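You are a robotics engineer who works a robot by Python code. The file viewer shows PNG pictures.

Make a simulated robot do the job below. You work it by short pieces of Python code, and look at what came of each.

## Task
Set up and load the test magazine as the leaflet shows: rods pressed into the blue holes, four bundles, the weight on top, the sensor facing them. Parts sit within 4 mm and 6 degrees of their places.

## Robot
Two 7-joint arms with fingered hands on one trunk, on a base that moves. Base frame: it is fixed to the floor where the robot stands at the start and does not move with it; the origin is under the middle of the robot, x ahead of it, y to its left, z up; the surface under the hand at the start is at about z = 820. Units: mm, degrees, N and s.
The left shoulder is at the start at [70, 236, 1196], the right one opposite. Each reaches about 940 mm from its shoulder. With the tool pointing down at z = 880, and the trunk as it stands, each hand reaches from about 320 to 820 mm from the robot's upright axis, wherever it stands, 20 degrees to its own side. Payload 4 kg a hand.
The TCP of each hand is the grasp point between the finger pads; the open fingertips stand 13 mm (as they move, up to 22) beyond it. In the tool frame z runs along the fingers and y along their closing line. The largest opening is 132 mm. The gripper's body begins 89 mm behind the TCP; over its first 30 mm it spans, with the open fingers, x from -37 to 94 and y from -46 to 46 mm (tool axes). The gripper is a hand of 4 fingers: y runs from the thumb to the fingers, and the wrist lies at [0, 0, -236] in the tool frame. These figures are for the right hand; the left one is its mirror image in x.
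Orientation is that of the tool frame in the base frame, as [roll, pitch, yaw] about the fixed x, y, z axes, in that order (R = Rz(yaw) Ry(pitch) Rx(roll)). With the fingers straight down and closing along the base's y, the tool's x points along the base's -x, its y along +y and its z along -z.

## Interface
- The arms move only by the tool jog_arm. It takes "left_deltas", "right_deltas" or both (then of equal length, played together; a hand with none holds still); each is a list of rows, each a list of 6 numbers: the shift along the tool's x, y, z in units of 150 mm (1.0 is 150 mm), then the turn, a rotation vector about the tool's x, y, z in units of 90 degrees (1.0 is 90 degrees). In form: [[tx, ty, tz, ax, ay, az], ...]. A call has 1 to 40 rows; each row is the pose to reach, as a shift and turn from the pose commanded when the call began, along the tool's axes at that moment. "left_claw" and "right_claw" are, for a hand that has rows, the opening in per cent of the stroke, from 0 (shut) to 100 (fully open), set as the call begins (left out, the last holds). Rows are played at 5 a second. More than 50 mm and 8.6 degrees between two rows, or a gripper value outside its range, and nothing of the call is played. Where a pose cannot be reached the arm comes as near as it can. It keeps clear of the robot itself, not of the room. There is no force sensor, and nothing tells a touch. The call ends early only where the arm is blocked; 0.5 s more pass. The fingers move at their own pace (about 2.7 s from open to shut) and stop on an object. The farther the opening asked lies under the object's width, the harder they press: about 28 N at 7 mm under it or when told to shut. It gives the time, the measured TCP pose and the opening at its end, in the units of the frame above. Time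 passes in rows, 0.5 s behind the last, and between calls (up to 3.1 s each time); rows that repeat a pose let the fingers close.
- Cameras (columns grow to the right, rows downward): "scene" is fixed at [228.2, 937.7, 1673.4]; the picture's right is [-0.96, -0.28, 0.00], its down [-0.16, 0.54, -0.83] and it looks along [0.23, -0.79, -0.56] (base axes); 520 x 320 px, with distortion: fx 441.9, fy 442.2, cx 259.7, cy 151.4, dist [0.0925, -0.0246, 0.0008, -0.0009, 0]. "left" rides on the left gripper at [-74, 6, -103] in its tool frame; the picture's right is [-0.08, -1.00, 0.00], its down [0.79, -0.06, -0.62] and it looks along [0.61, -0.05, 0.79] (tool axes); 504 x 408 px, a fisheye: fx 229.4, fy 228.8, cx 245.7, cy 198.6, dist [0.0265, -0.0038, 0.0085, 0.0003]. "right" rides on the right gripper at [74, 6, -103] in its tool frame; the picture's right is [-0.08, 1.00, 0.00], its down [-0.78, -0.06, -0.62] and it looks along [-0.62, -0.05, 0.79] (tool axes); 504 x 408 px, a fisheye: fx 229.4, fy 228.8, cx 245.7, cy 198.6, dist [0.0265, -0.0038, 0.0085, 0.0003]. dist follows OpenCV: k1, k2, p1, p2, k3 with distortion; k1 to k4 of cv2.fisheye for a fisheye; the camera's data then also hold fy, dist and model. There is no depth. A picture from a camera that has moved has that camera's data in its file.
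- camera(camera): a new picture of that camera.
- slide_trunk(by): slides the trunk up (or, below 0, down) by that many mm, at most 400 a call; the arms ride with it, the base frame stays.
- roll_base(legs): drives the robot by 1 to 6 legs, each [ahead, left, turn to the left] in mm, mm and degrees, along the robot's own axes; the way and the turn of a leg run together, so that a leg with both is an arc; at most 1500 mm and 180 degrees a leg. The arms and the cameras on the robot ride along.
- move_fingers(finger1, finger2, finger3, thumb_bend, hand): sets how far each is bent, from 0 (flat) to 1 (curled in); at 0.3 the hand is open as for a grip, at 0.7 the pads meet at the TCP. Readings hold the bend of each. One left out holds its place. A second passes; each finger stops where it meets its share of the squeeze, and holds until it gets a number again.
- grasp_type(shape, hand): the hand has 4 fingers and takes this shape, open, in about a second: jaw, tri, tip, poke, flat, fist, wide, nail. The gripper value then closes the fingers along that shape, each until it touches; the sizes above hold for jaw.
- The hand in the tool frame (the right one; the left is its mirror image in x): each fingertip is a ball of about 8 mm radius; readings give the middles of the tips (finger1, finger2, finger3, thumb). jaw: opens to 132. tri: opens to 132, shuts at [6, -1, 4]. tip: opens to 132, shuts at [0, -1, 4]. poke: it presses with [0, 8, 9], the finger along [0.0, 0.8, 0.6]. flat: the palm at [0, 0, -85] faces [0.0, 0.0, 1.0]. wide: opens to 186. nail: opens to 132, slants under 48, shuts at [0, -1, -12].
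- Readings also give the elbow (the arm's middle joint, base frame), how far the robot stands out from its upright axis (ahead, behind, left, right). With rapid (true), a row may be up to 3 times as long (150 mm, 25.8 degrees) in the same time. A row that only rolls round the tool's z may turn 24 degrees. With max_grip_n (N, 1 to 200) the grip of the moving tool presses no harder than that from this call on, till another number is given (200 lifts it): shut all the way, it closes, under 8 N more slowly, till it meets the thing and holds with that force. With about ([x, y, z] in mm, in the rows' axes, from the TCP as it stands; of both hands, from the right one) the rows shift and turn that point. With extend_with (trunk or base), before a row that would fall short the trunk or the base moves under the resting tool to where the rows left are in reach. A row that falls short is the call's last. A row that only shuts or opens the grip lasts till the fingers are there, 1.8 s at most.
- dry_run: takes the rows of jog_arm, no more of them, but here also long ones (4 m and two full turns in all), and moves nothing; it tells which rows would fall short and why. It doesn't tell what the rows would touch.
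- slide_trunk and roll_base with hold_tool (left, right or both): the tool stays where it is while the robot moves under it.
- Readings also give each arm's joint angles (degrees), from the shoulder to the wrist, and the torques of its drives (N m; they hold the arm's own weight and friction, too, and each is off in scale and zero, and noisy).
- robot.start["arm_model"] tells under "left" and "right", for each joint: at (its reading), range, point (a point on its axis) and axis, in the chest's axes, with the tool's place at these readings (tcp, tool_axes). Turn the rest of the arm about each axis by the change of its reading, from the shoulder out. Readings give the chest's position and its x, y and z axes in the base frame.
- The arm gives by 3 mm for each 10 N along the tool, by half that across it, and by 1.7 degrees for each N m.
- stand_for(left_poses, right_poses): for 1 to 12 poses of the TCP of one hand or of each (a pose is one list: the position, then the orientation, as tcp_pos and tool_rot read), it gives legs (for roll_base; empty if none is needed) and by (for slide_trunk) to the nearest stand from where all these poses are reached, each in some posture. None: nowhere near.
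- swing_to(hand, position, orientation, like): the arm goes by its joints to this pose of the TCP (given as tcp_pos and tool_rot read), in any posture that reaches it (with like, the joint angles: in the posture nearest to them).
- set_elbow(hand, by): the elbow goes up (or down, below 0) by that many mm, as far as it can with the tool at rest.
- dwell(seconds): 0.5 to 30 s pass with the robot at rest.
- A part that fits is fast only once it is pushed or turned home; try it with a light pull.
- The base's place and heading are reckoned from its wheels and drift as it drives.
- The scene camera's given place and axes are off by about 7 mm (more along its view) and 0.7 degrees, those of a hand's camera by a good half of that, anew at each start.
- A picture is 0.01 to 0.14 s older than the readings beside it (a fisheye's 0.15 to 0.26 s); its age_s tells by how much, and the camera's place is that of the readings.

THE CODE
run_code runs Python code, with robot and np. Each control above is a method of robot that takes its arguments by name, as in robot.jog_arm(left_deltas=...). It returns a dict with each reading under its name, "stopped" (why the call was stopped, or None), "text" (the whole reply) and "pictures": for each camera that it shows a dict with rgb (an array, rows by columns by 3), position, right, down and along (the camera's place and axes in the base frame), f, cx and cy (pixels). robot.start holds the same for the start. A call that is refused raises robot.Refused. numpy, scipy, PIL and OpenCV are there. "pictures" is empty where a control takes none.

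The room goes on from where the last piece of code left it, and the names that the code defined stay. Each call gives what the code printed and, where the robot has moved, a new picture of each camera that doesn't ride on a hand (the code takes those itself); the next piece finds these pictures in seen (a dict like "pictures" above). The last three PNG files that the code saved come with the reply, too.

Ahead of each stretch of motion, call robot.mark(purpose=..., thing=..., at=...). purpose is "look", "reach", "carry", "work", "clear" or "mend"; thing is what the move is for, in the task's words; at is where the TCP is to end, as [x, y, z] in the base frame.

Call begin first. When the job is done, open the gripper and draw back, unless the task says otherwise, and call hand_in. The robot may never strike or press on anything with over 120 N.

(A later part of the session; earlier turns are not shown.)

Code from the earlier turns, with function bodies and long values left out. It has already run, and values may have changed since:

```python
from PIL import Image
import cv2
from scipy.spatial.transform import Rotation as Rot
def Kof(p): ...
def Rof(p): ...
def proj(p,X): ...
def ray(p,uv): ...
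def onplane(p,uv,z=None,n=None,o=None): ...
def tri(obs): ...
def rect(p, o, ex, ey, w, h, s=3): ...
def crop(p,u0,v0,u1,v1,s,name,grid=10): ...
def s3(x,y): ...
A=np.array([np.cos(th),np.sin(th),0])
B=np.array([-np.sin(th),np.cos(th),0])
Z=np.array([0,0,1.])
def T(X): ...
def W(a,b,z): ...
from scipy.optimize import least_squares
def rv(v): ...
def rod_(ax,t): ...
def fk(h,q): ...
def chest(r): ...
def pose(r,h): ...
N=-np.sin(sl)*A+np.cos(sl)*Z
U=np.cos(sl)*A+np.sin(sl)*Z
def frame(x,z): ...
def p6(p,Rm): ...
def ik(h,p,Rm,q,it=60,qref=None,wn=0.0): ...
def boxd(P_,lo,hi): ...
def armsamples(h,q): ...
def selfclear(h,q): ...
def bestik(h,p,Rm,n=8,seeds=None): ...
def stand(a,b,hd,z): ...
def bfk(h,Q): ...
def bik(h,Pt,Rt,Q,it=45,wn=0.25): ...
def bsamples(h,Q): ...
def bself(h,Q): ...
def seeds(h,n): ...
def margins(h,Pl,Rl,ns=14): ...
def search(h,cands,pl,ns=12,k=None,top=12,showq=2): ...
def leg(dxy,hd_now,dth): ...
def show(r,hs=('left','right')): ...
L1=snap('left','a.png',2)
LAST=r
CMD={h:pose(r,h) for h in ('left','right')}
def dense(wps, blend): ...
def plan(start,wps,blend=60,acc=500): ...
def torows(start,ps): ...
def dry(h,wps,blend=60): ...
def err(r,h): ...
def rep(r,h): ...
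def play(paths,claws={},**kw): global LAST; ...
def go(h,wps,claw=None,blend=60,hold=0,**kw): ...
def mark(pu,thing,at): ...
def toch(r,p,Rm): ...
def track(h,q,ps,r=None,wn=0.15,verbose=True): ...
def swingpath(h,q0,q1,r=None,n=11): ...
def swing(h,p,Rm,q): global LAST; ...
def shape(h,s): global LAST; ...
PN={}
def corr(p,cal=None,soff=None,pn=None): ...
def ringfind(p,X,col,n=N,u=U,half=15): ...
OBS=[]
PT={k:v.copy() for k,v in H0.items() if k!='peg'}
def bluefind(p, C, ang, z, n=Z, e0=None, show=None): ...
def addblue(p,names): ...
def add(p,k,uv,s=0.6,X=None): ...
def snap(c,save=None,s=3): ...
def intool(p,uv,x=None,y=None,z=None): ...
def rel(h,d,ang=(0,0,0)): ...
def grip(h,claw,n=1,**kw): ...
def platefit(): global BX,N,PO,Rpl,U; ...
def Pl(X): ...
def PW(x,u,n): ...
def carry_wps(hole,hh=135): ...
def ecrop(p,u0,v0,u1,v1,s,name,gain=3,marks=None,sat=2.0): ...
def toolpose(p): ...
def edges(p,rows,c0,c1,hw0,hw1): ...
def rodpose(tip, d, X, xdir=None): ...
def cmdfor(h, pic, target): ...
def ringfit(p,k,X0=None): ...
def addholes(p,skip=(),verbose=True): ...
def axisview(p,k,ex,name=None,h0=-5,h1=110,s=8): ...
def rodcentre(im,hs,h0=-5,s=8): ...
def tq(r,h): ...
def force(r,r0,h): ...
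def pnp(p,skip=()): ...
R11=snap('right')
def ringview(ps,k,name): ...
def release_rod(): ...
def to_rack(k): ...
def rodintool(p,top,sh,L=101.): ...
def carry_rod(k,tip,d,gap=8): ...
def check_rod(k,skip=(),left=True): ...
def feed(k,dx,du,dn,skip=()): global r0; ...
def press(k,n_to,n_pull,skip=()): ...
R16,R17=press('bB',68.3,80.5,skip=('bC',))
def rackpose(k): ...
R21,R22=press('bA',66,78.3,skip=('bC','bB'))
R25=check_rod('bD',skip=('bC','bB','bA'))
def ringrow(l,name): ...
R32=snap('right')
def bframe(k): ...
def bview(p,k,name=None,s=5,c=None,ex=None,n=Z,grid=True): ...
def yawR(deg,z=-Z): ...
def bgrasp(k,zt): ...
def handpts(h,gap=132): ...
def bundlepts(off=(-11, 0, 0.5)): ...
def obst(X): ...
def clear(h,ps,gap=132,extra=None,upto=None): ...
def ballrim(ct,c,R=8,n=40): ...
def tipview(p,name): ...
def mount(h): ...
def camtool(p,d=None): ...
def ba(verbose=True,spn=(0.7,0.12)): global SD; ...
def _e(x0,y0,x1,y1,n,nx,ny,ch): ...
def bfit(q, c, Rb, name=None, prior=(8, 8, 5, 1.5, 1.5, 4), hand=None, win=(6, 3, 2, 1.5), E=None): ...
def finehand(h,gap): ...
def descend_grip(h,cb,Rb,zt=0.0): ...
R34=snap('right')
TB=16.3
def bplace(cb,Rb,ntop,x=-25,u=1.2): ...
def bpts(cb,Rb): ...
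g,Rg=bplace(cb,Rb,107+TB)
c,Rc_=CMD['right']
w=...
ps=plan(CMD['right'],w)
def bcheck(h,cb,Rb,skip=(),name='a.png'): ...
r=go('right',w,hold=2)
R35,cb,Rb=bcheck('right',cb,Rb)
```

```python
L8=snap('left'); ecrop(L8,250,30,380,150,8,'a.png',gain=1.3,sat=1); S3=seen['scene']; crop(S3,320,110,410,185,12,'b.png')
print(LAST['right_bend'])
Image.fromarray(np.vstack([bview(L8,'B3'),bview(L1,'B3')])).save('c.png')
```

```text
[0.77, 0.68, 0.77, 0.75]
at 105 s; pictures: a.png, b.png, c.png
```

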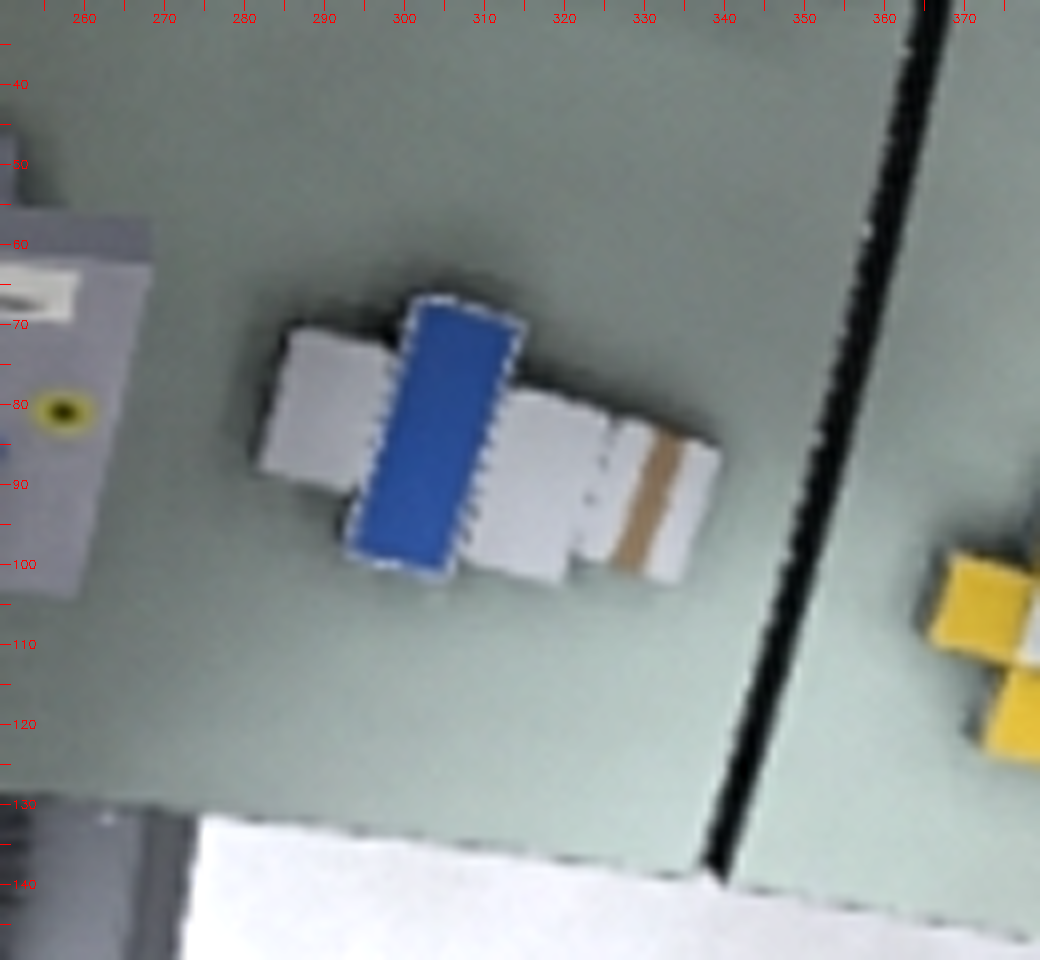

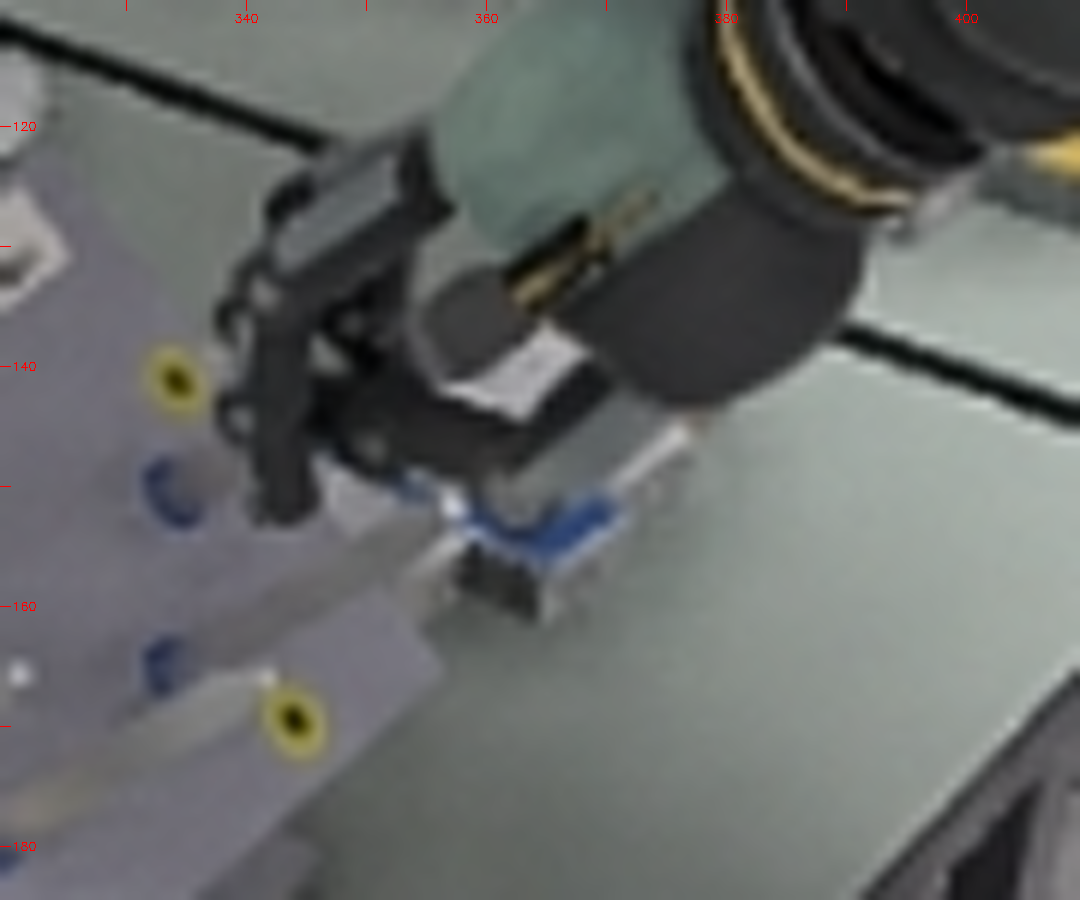

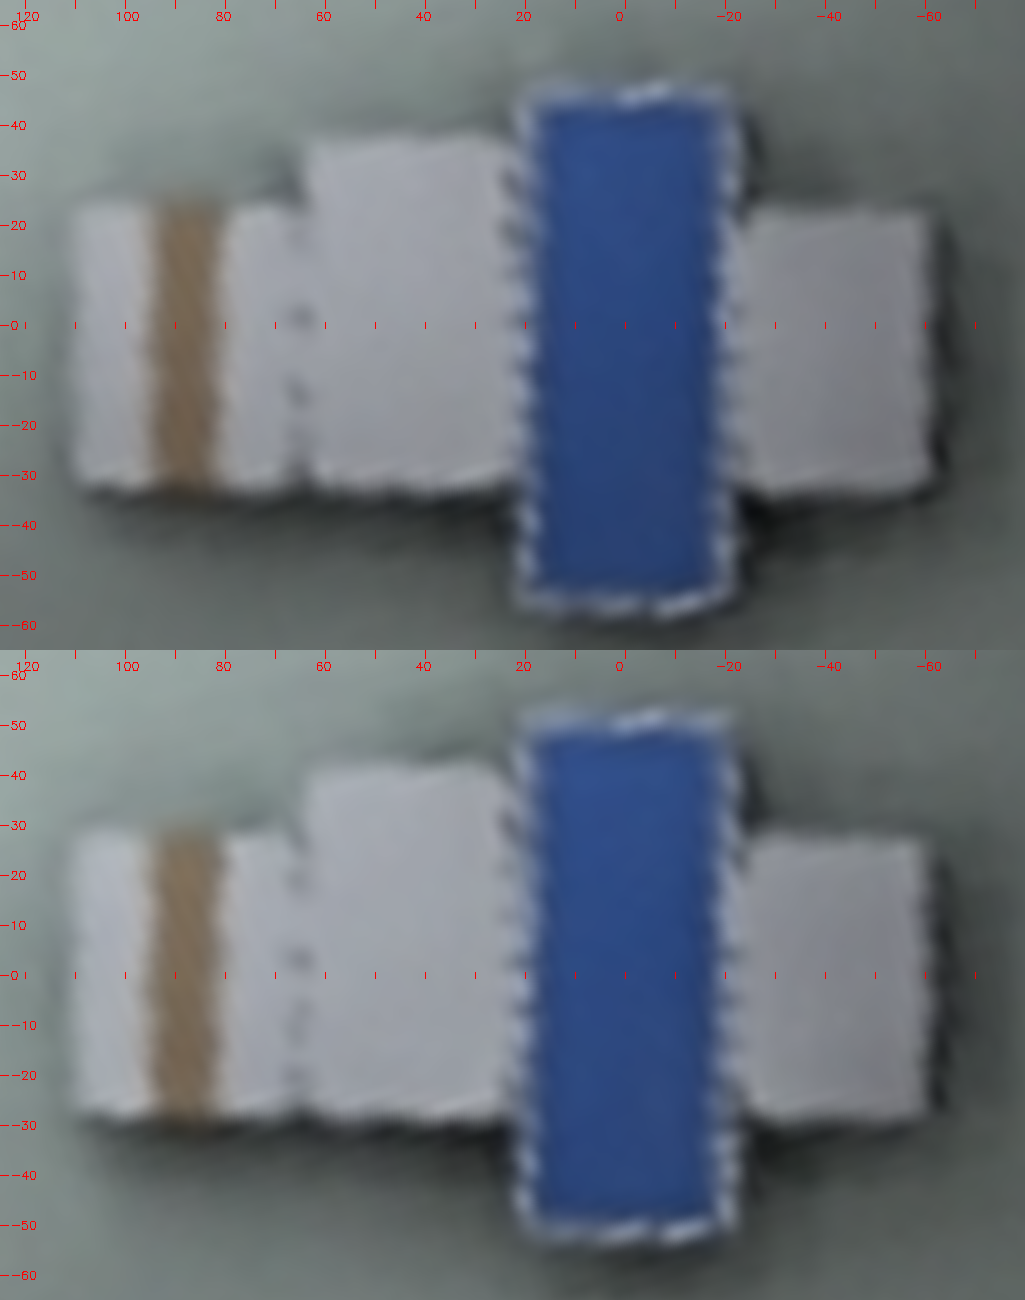

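```python
c3,ex,ey=bframe('B3'); c3=c3-ey*4.5; c3[2]=837.5
g=c3+ex*11.5; g[2]=880; Rg=frame(ex,-Z); c,Rc_=CMD['right']
w=[(c+N*25-BX*50+U*10,frame(B-0.15*A,-N),200,30),(W(345,-190,1050),yawR(135,-Z+0.3*A),240,70),(W(375,-232,960),yawR(215),240,70),(g,Rg,200)]
ps=plan(CMD['right'],w); o=clear('right',ps[3:],122)
mark('mend','bundle',g-Z*44)
r=go('right',w,claw=92,hold=2); print(r['right_fingertips'])
R36=snap('right'); cb,Rb=bfit(camtool(R36),np.array([-11.5,0,42.5]),np.eye(3),'a.png',hand=finehand('right',121)); print(cb,np.degrees(Rot.from_matrix(Rb).as_rotvec()))
```

```text
25 {'hand': {'plate': (61, 13), 'rods': (51, 0), 'leaf': (181, 24), 'table': (45, 24), 'wall': (436, 24)}}
right stop None t 111.0 T [ 374.9 -226.2  879. ] err(tool) [-1.1 -0.2  1. ] [-0.2, -0.1, 0.17] gap 120.1 q [   0   -5    8  100  -27 -100 -155] chz 1434.6
[[23.4, 67.6, 5.0], [0.5, 69.4, 5.0], [-23.1, 68.3, 4.6], [0.0, -70.4, 2.8]]
bfit n 73 med 0.11 d [0.91, 2.94, -0.27, -0.11, 0.22, 0.23]
[-10.6   2.9  42.2] [-0.1  0.2  0.2]
at 111 s; pictures: scene, a.png
```

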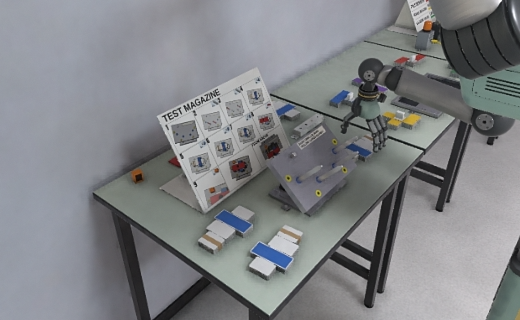

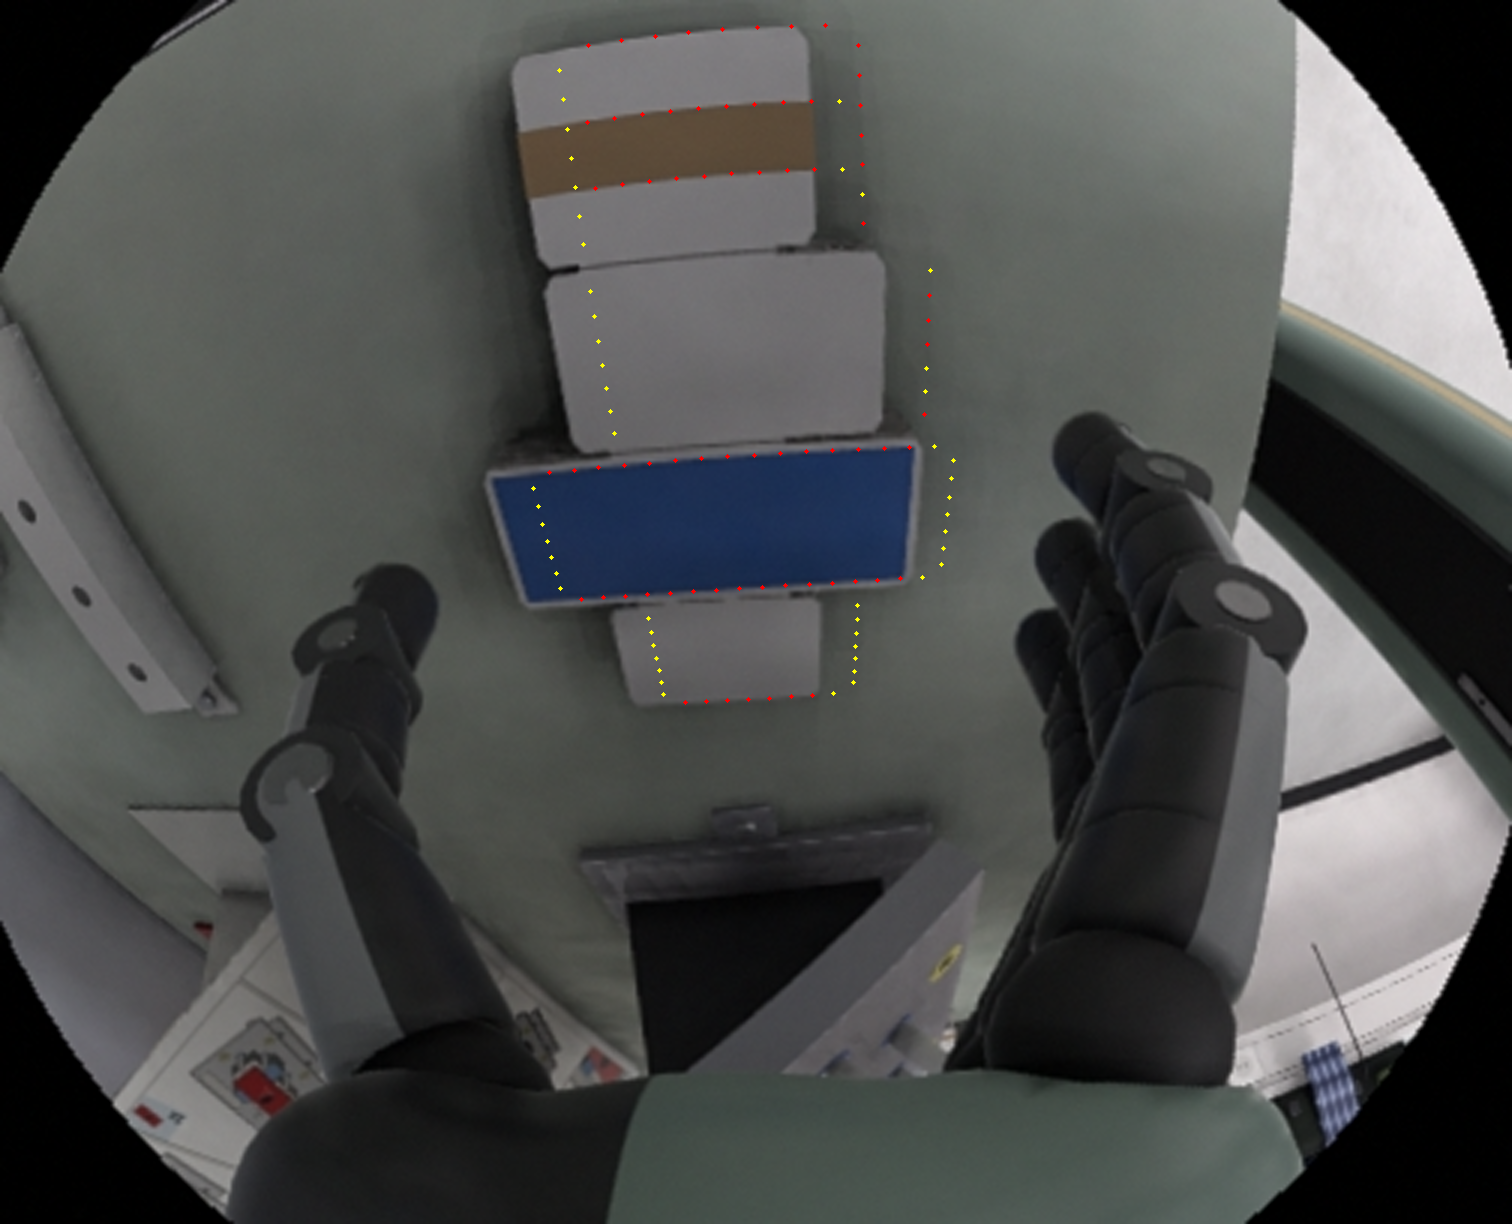

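```python
cb,Rb=bfit(camtool(R36),np.array([-10.6,-6,42.2]),np.eye(3),'a.png',hand=finehand('right',121)); print(cb,np.degrees(Rot.from_matrix(Rb).as_rotvec()))
ecrop(R34,70,170,190,300,8,'b.png',gain=3,sat=1); ecrop(R34,300,120,440,300,6,'c.png',gain=3,sat=1)
```

```text
bfit n 123 med 0.11 d [0.07, -0.96, -0.09, 0.1, 0.38, 0.45]
[-10.5  -7.   42.1] [0.1 0.4 0.5]
at 111 s; pictures: a.png, b.png, c.png
```

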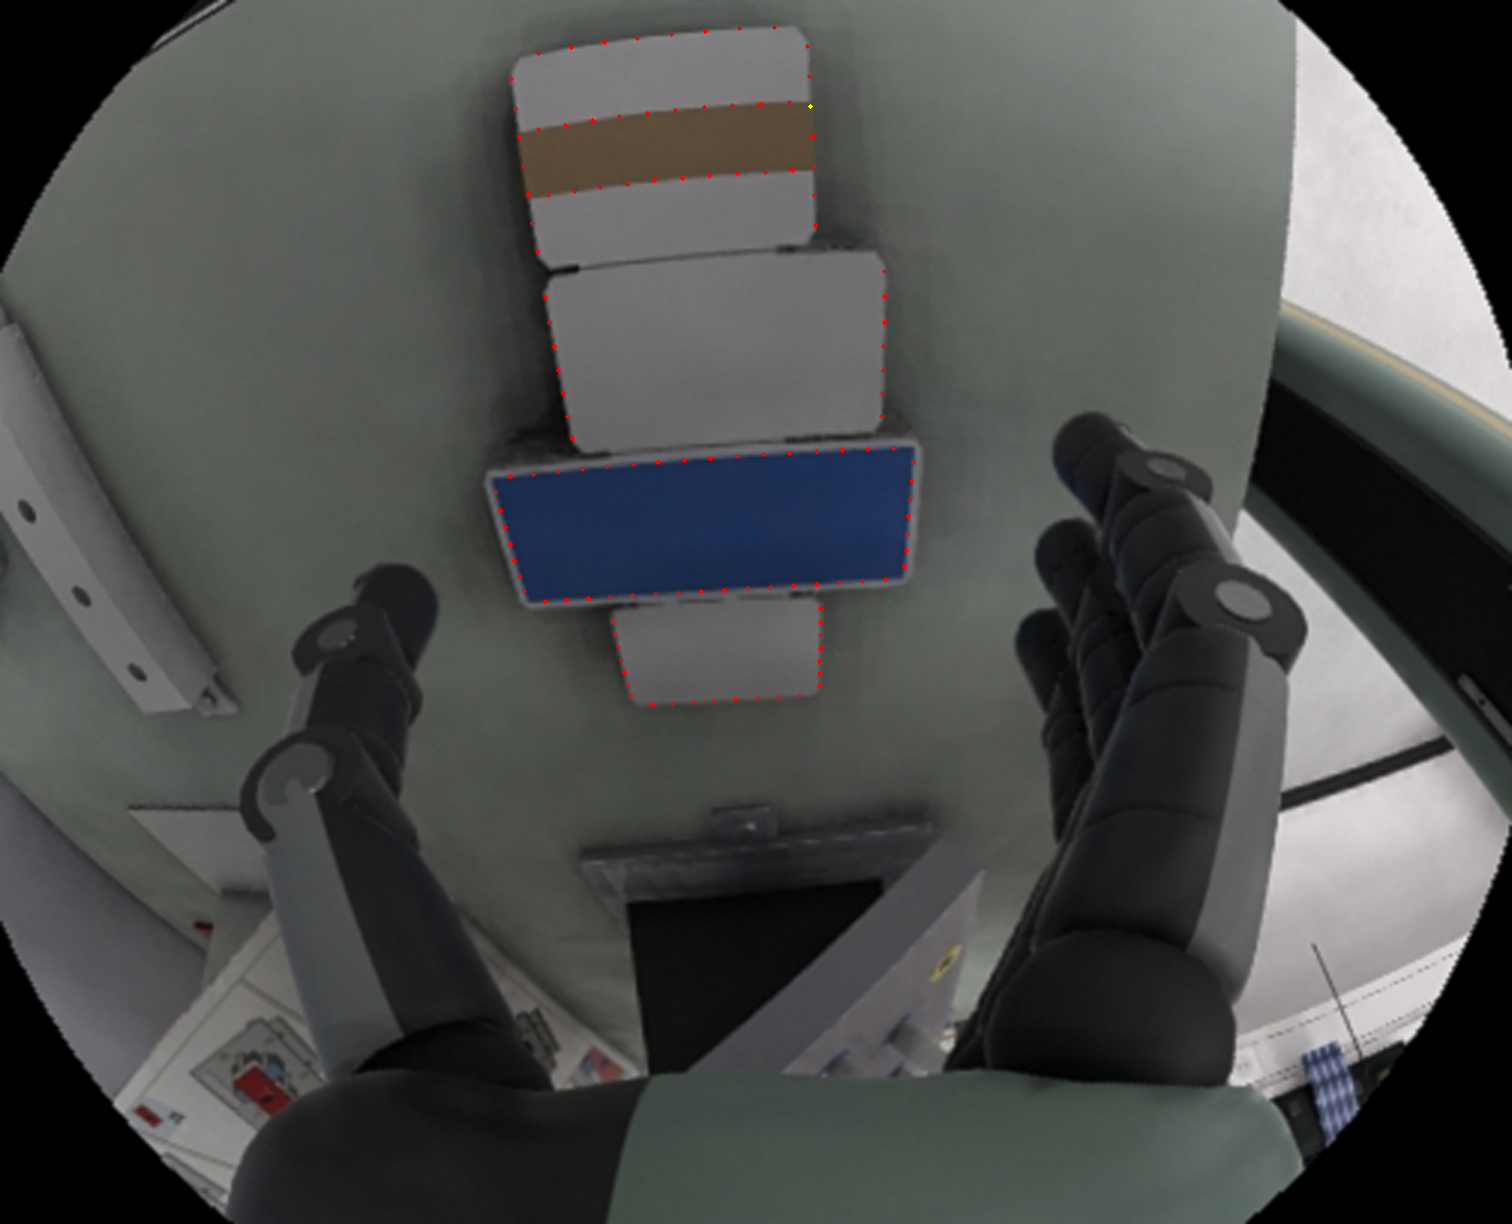

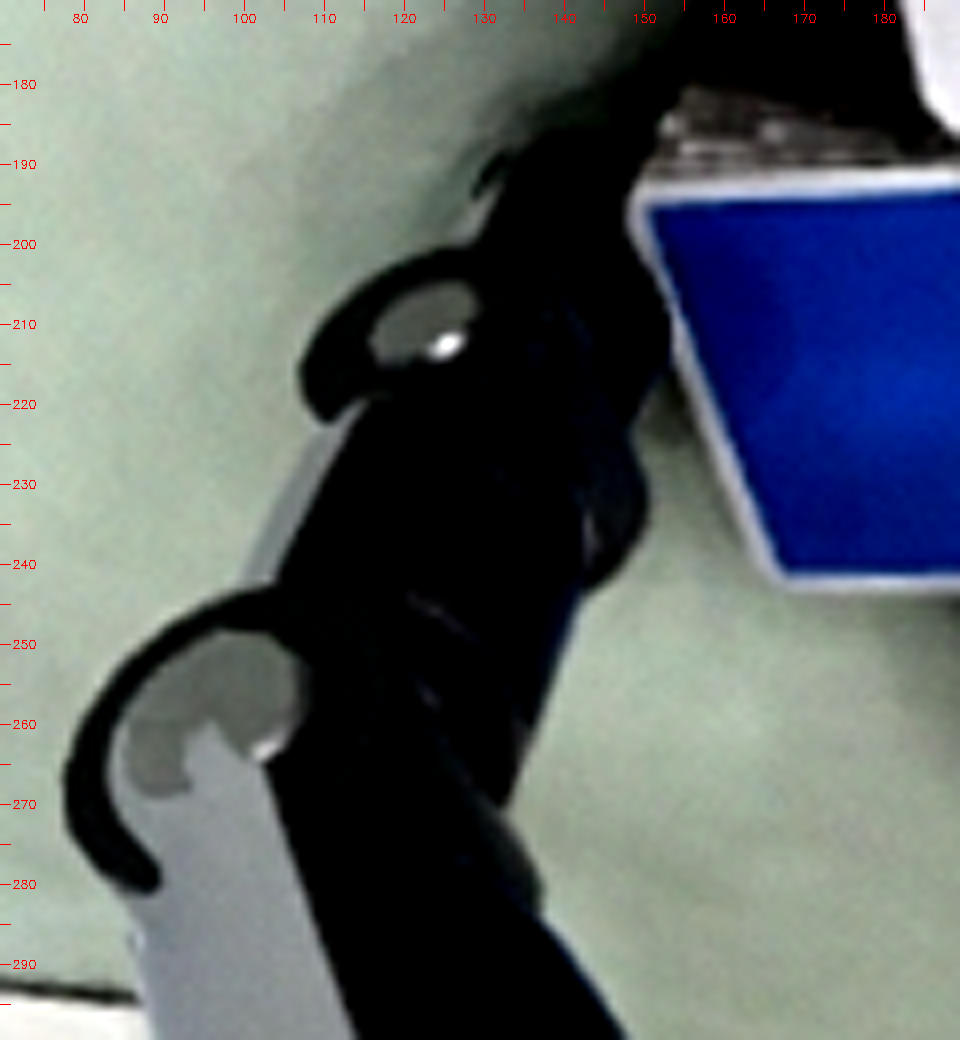

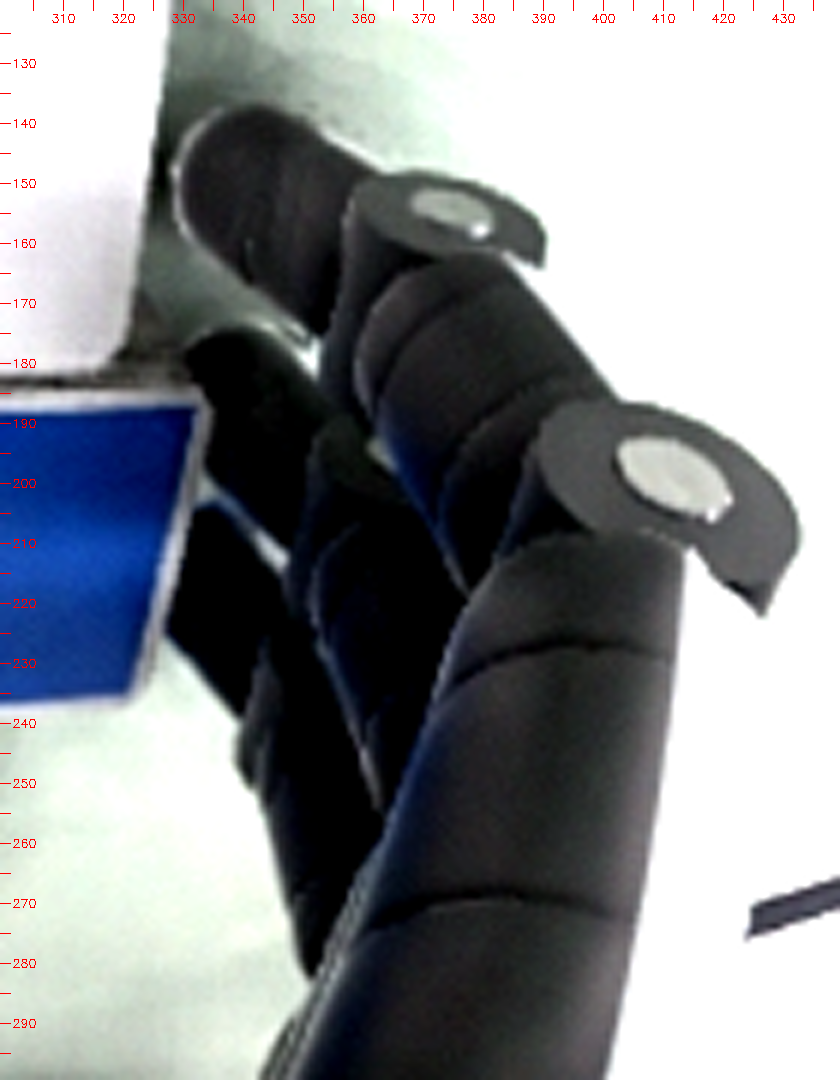

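```python
def descend(h,cb,Rb,at=(-11.5,-0.5,-2.5)):
    yaw=np.degrees(np.arctan2(Rb[1,0],Rb[0,0])); Rz=rv(Z*np.radians(yaw)); d=cb-Rz@np.array(at)
    p1,R1_=rel(h,[d[0],d[1],d[2]-24],(0,0,yaw)); p2,R2_=rel(h,d,(0,0,yaw))
    return go(h,[(p1,R1_,120,10),(p2,R2_,70)])
def fing(r,h): print(r[h+'_fingertips'],r[h+'_bend'],r[h+'_joint torques'])
r=descend('right',cb,Rb,(-11.5,1.0,-2.5)); fing(r,'right')
r=grip('right',0,n=9,max_grip_n=12); fing(r,'right'); print(r['text'][:300])
R37=snap('right'); cb,Rb=bfit(camtool(R37),np.array([-11.5,0,-2.5]),np.eye(3),'a.png',hand=finehand('right',100)); print(cb,np.degrees(Rot.from_matrix(Rb).as_rotvec()))
```

```text
right stop None t 112.1 T [ 382.1 -229.3  835.5] err(tool) [ 0.3  0.2 -0.1] [-0.2, 0.0, -0.29] gap 120.1 q [   0   -1    5   91  -27  -92 -152] chz 1434.6
[[23.4, 67.6, 5.0], [0.5, 69.4, 5.0], [-23.1, 68.3, 4.6], [0.0, -70.4, 2.8]] [0.34, 0.33, 0.33, 0.34] [9.65, -0.75, -0.47, 8.18, -0.02, -0.06, 0.01]
right stop None t 114.8 T [ 381.9 -229.3  835.6] err(tool) [ 0.3  0.4 -0.2] [-0.4, -0.1, -0.29] gap 93.4 q [   0   -1    5   91  -27  -93 -152] chz 1434.6
[[22.6, 47.4, 4.9], [-0.6, 57.6, 4.5], [-23.4, 56.9, 5.5], [0.4, -59.6, 2.7]] [0.46, 0.4, 0.4, 0.41] [10.11, 0.11, -0.6, 8.11, 0.04, 0.08, 0.07]
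clock: 114.8
left_tcp_pos: [355.6, -196.9, 1410.8]
left_tool_rot: [179.9, 0.0, 157.1]
left_finger_gap: 131.9
left_shape: jaw
left_bend: [0.3, 0.3, 0.3, 0.3]
left_fingertips: [[-23.0, 74.2, 5.4], [0.5, 74.3, 4.9], [23.6, 74.0, 4.7], [0.0, -76.0, 3.7]]
left_joint angles: [144.7, -2.1, -116.0, 82.0, -7
bfit n 108 med 0.14 d [-0.19, -0.74, -0.21, 0.16, 0.35, 0.42]
[-11.7  -0.7  -2.7] [0.2 0.3 0.4]
at 115 s; pictures: scene, a.png
```

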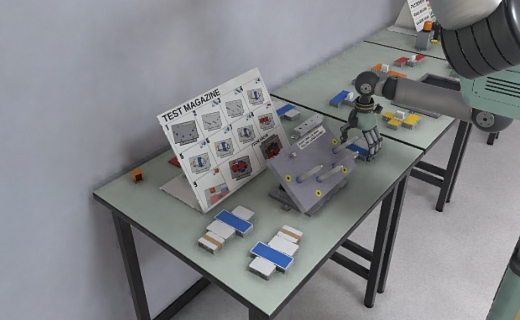

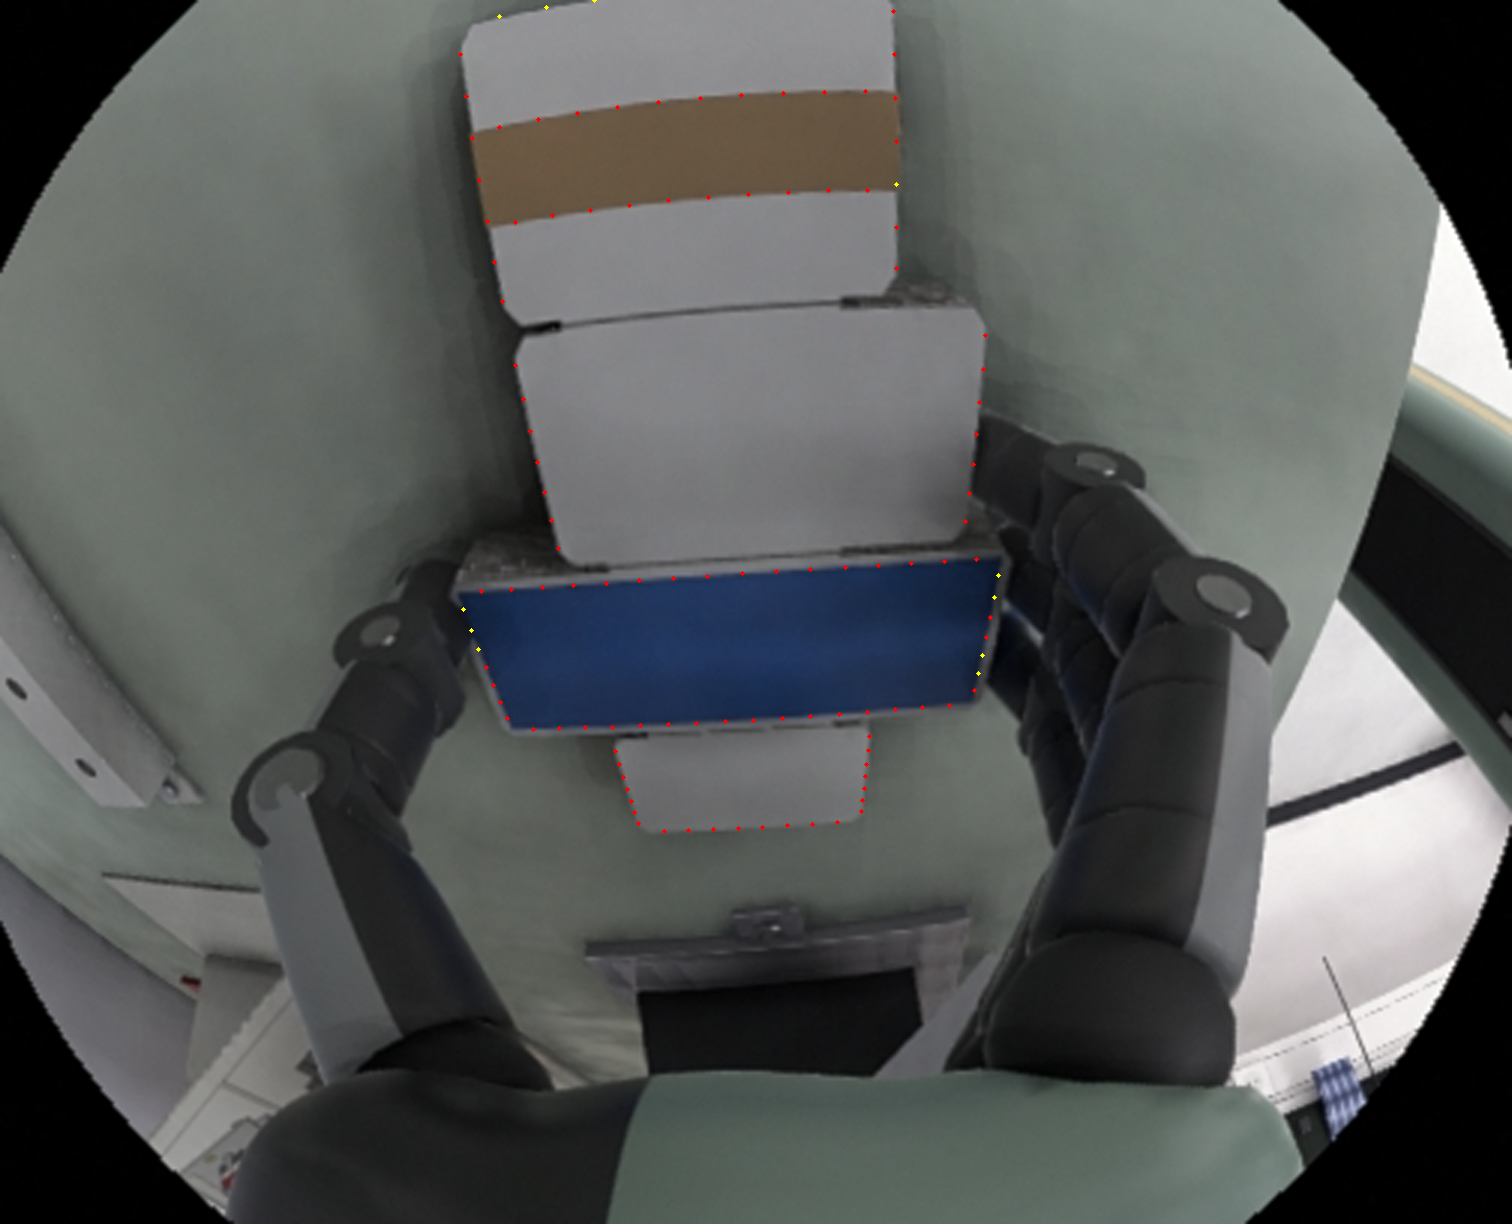

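```python
mark('carry','bundle',PW(-14,0,15))
c,Rc_=CMD['right']; r=go('right',[(c+Z*15,Rc_,40)],hold=1); fing(r,'right')
R38=snap('right'); cb,Rb=bfit(camtool(R38),cb,Rb,'a.png',hand=finehand('right',100)); print(cb,np.degrees(Rot.from_matrix(Rb).as_rotvec()))
```

```text
right stop None t 116.0 T [ 382.5 -228.6  850.2] err(tool) [-0.5 -0.2  0.2] [-0.3, -0.2, -0.29] gap 93.2 q [   0   -2    7   94  -27  -95 -153] chz 1434.6
[[22.6, 47.4, 4.9], [-0.6, 57.6, 4.5], [-23.4, 56.9, 5.5], [0.4, -59.6, 2.7]] [0.46, 0.4, 0.4, 0.41] [10.09, -0.02, -0.95, 8.33, 0.03, 0.06, 0.11]
bfit n 109 med 0.11 d [0.02, 0.01, 0.03, 0.07, -0.38, -0.01]
[-11.7  -0.7  -2.7] [ 0.2 -0.   0.4]
at 116 s; pictures: scene, a.png
```

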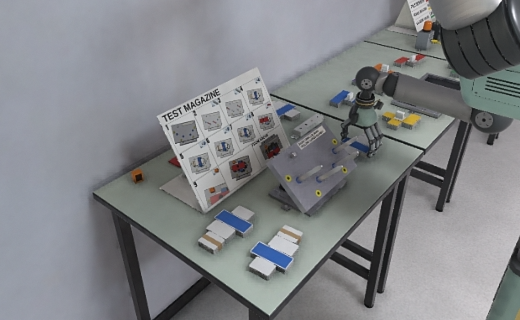

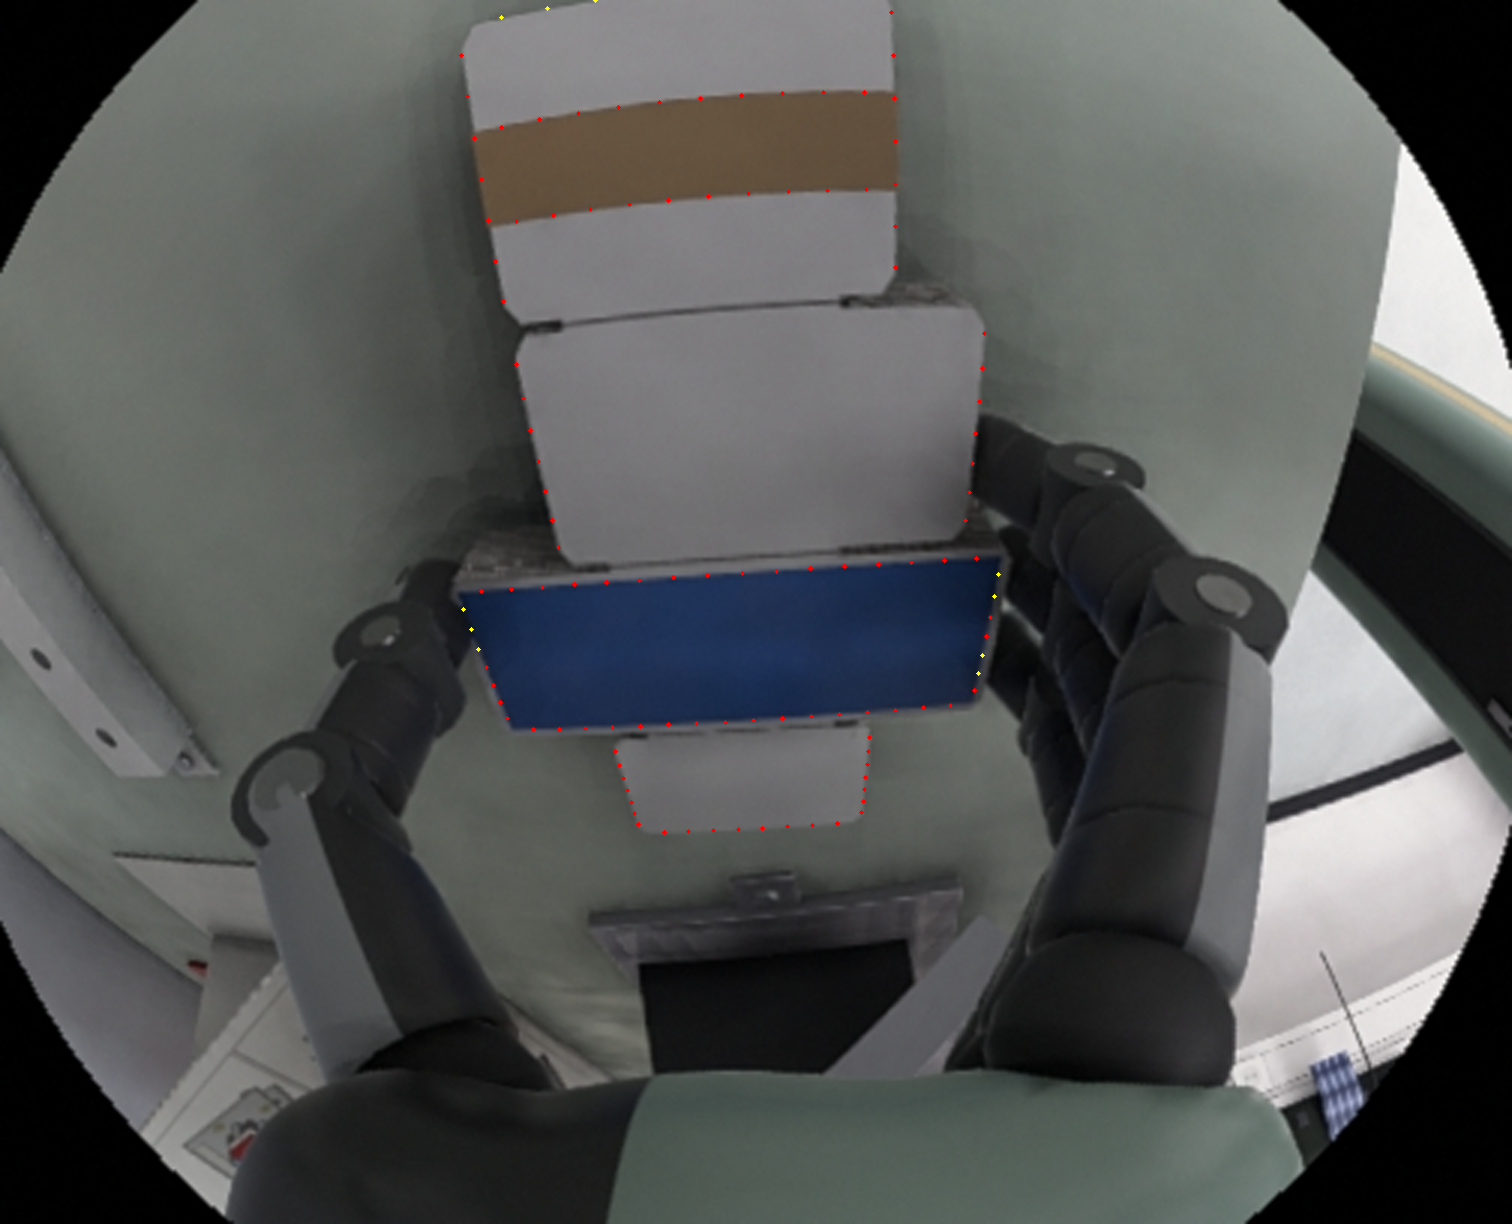

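```python
def onn(p,uv,n): return Pl(onplane(corr(p),uv,n=N,o=PO+N*n))
print('bB',onn(R35,s3(502,349),101),'bD',onn(R35,s3(722,782),101),'bC',onn(R25,s3(489,414),101))
def marks(p): q=corr(p); return [proj(q,PT[k]+N*n) for k in ('bA','bB','bC','bD') for n in (0,50,101)]
addholes(L8,('bA','bB','bC','bD')); ob=[o for o in OBS if o[0]==L8['id']]; X=np.array([PT[o[1]] for o in ob]); uv=np.array([o[2] for o in ob])
s=least_squares(lambda x: np.r_[((proj(corr(L8,pn=x),X)-uv)/0.2).ravel(),x/np.array([1,1,1,.12,.12,.12])],np.zeros(6)); PN[L8['id']]=s.x
ecrop(L8,150,65,270,145,9,'a.png',gain=2,sat=1,marks=marks(L8))
S4=seen['scene']; S4['cam']='scene'; S4['stand']=0; ecrop(S4,280,130,370,205,12,'b.png',gain=2.5,sat=1,marks=marks(S4))
Image.fromarray(np.hstack([axisview(R35,'bB',U),axisview(R35,'bA',U),axisview(R25,'bC',U),axisview(R32,'bD',U),axisview(R22,'bA',U),axisview(R17,'bB',U),axisview(R11,'bC',U)])[:,:].copy()).save('c.png')
im=np.array(Image.open('c.png')).astype(float); im=np.clip((im-100)*2.2+128,0,255).astype(np.uint8); im[:,160::320]=(255,0,0); Image.fromarray(im).resize((1680,690)).save('c.png')
```

```text
bB [ 30.9 -36.5 101. ] bD [-93.7  -3.5 101. ] bC [-53.1 -34.4 101. ]
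46 left ['yA r9.5 n72 e0.13', 'yB r9.7 n59 e0.17', 'yC r9.4 n66 e0.15', 'yD r9.7 n72 e0.15']
at 116 s; pictures: a.png, b.png, c.png
```

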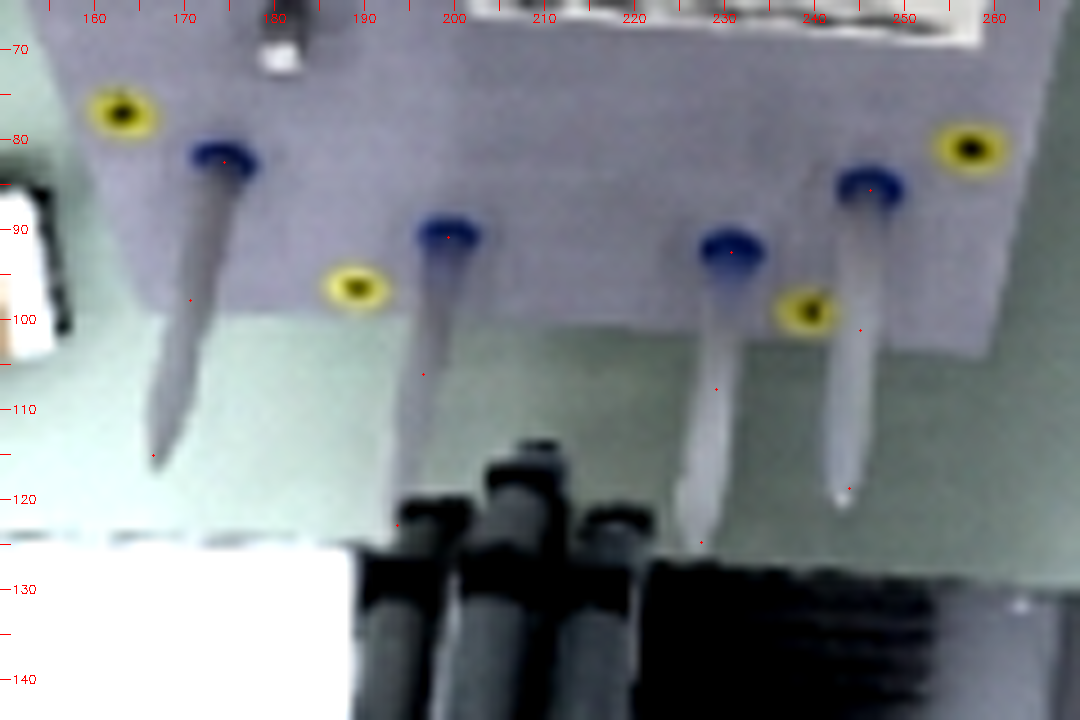

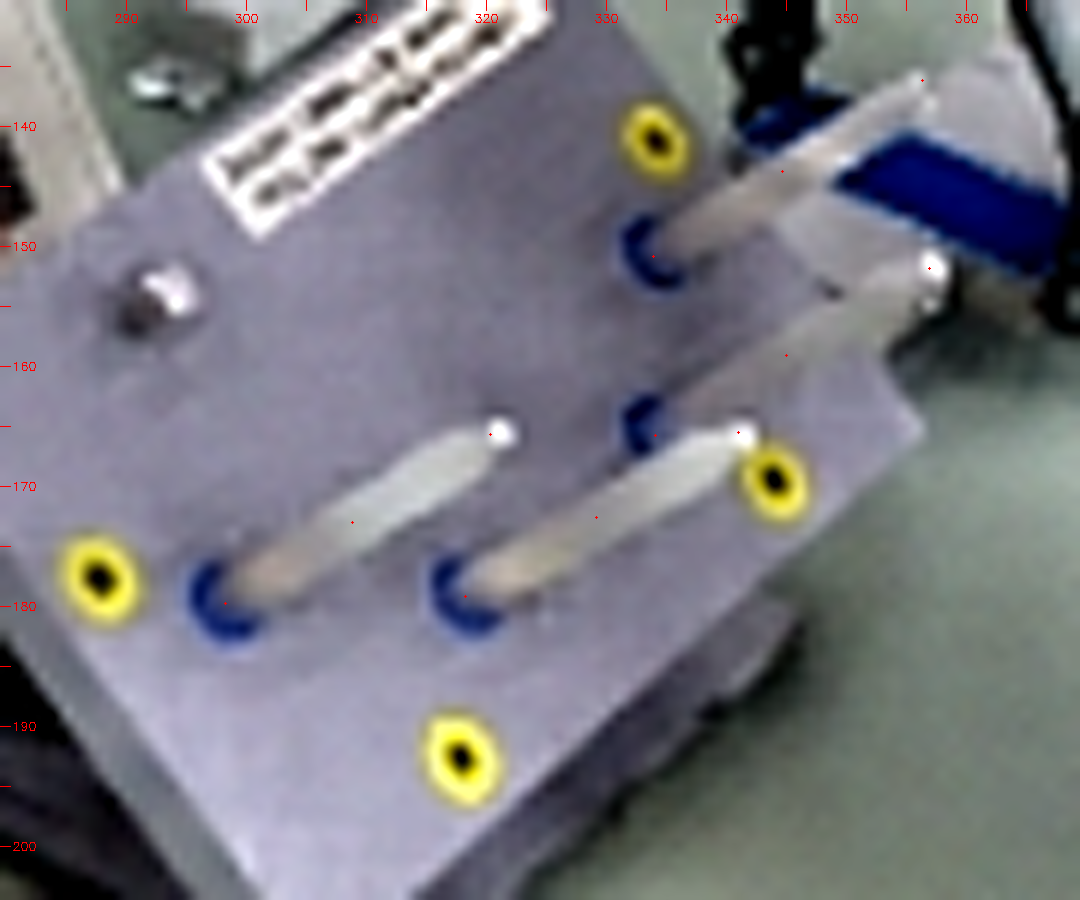

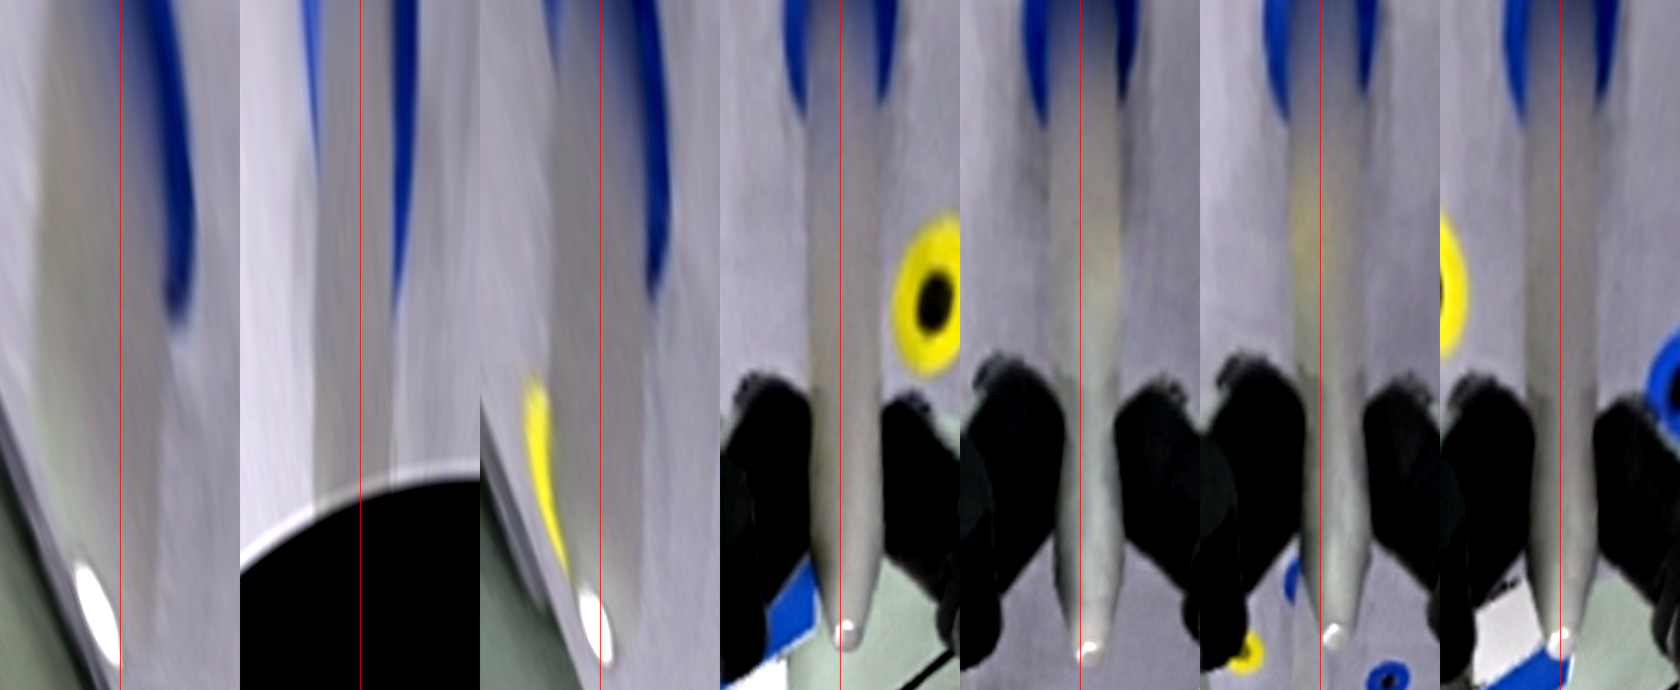

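```python
TB=17.3
g,Rg=bplace(cb,Rb,108+TB,u=0.8); c,Rc_=CMD['right']
w=[(c+Z*25,Rc_,130,12),(W(372,-235,960),yawR(215),240,70),(W(345,-190,1050),yawR(135,-Z+0.3*A),240,70),(g+N*22-BX*50+U*10,frame(B-0.15*A,-N),240,45),(g,Rg,110)]
r=go('right',w,hold=2); fing(r,'right')
R39,cb,Rb=bcheck('right',cb,Rb)
L9=snap('left'); ecrop(L9,150,55,280,160,9,'b.png',gain=1.5,sat=1)
```

```text
right stop None t 122.4 T [ 297.4   30.4 1013.7] err(tool) [ 0.6 -0.3  0.4] [-0.01, 0.2, 0.04] gap 92.6 q [  31   19  -82  123  -27 -104  109] chz 1435.0
[[22.6, 47.4, 4.9], [0.0, 56.9, 4.9], [-23.4, 56.9, 5.5], [0.5, -60.1, 2.9]] [0.46, 0.4, 0.4, 0.41] [10.24, -3.61, 5.35, 7.36, 0.59, -0.15, 0.03]
Traceback (most recent call last):
  File "code59", line 3, in bcheck
    p=snap(h); t,Rr=pnp(p,skip); print([o[1] for o in OBS if o[0]==p['id']])
                    ~~~^^^^^^^^
  File "code27", line 6, in pnp
    s=least_squares(f,np.zeros(6)); PN[p['id']]=s.x; t,Rr=toolpose(p)
  File "code27", line 5, in <lambda>
    f=lambda x: np.r_[((proj(corr(p,pn=x),X)-uv)*w[:,None]).ravel(),x/np.array([1,1,1,.12,.12,.12])]
                        ~~~~^^^^^^^^^^^^^^^^
  File "code2", line 20, in proj
    return np.stack([x*p['f']+p['cx'],y*p['fy']+p['cy']],-1).reshape(sh+(2,))
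           ~~~~~~~~~~~~~~~~~~~~~~~~~~~~~~~~~~~~~~~~~~~~~~~~~~~~~~~~~^^^^^^^^^
ValueError: cannot reshape array of size 0 into shape (2,)
at 122 s; pictures: scene
```

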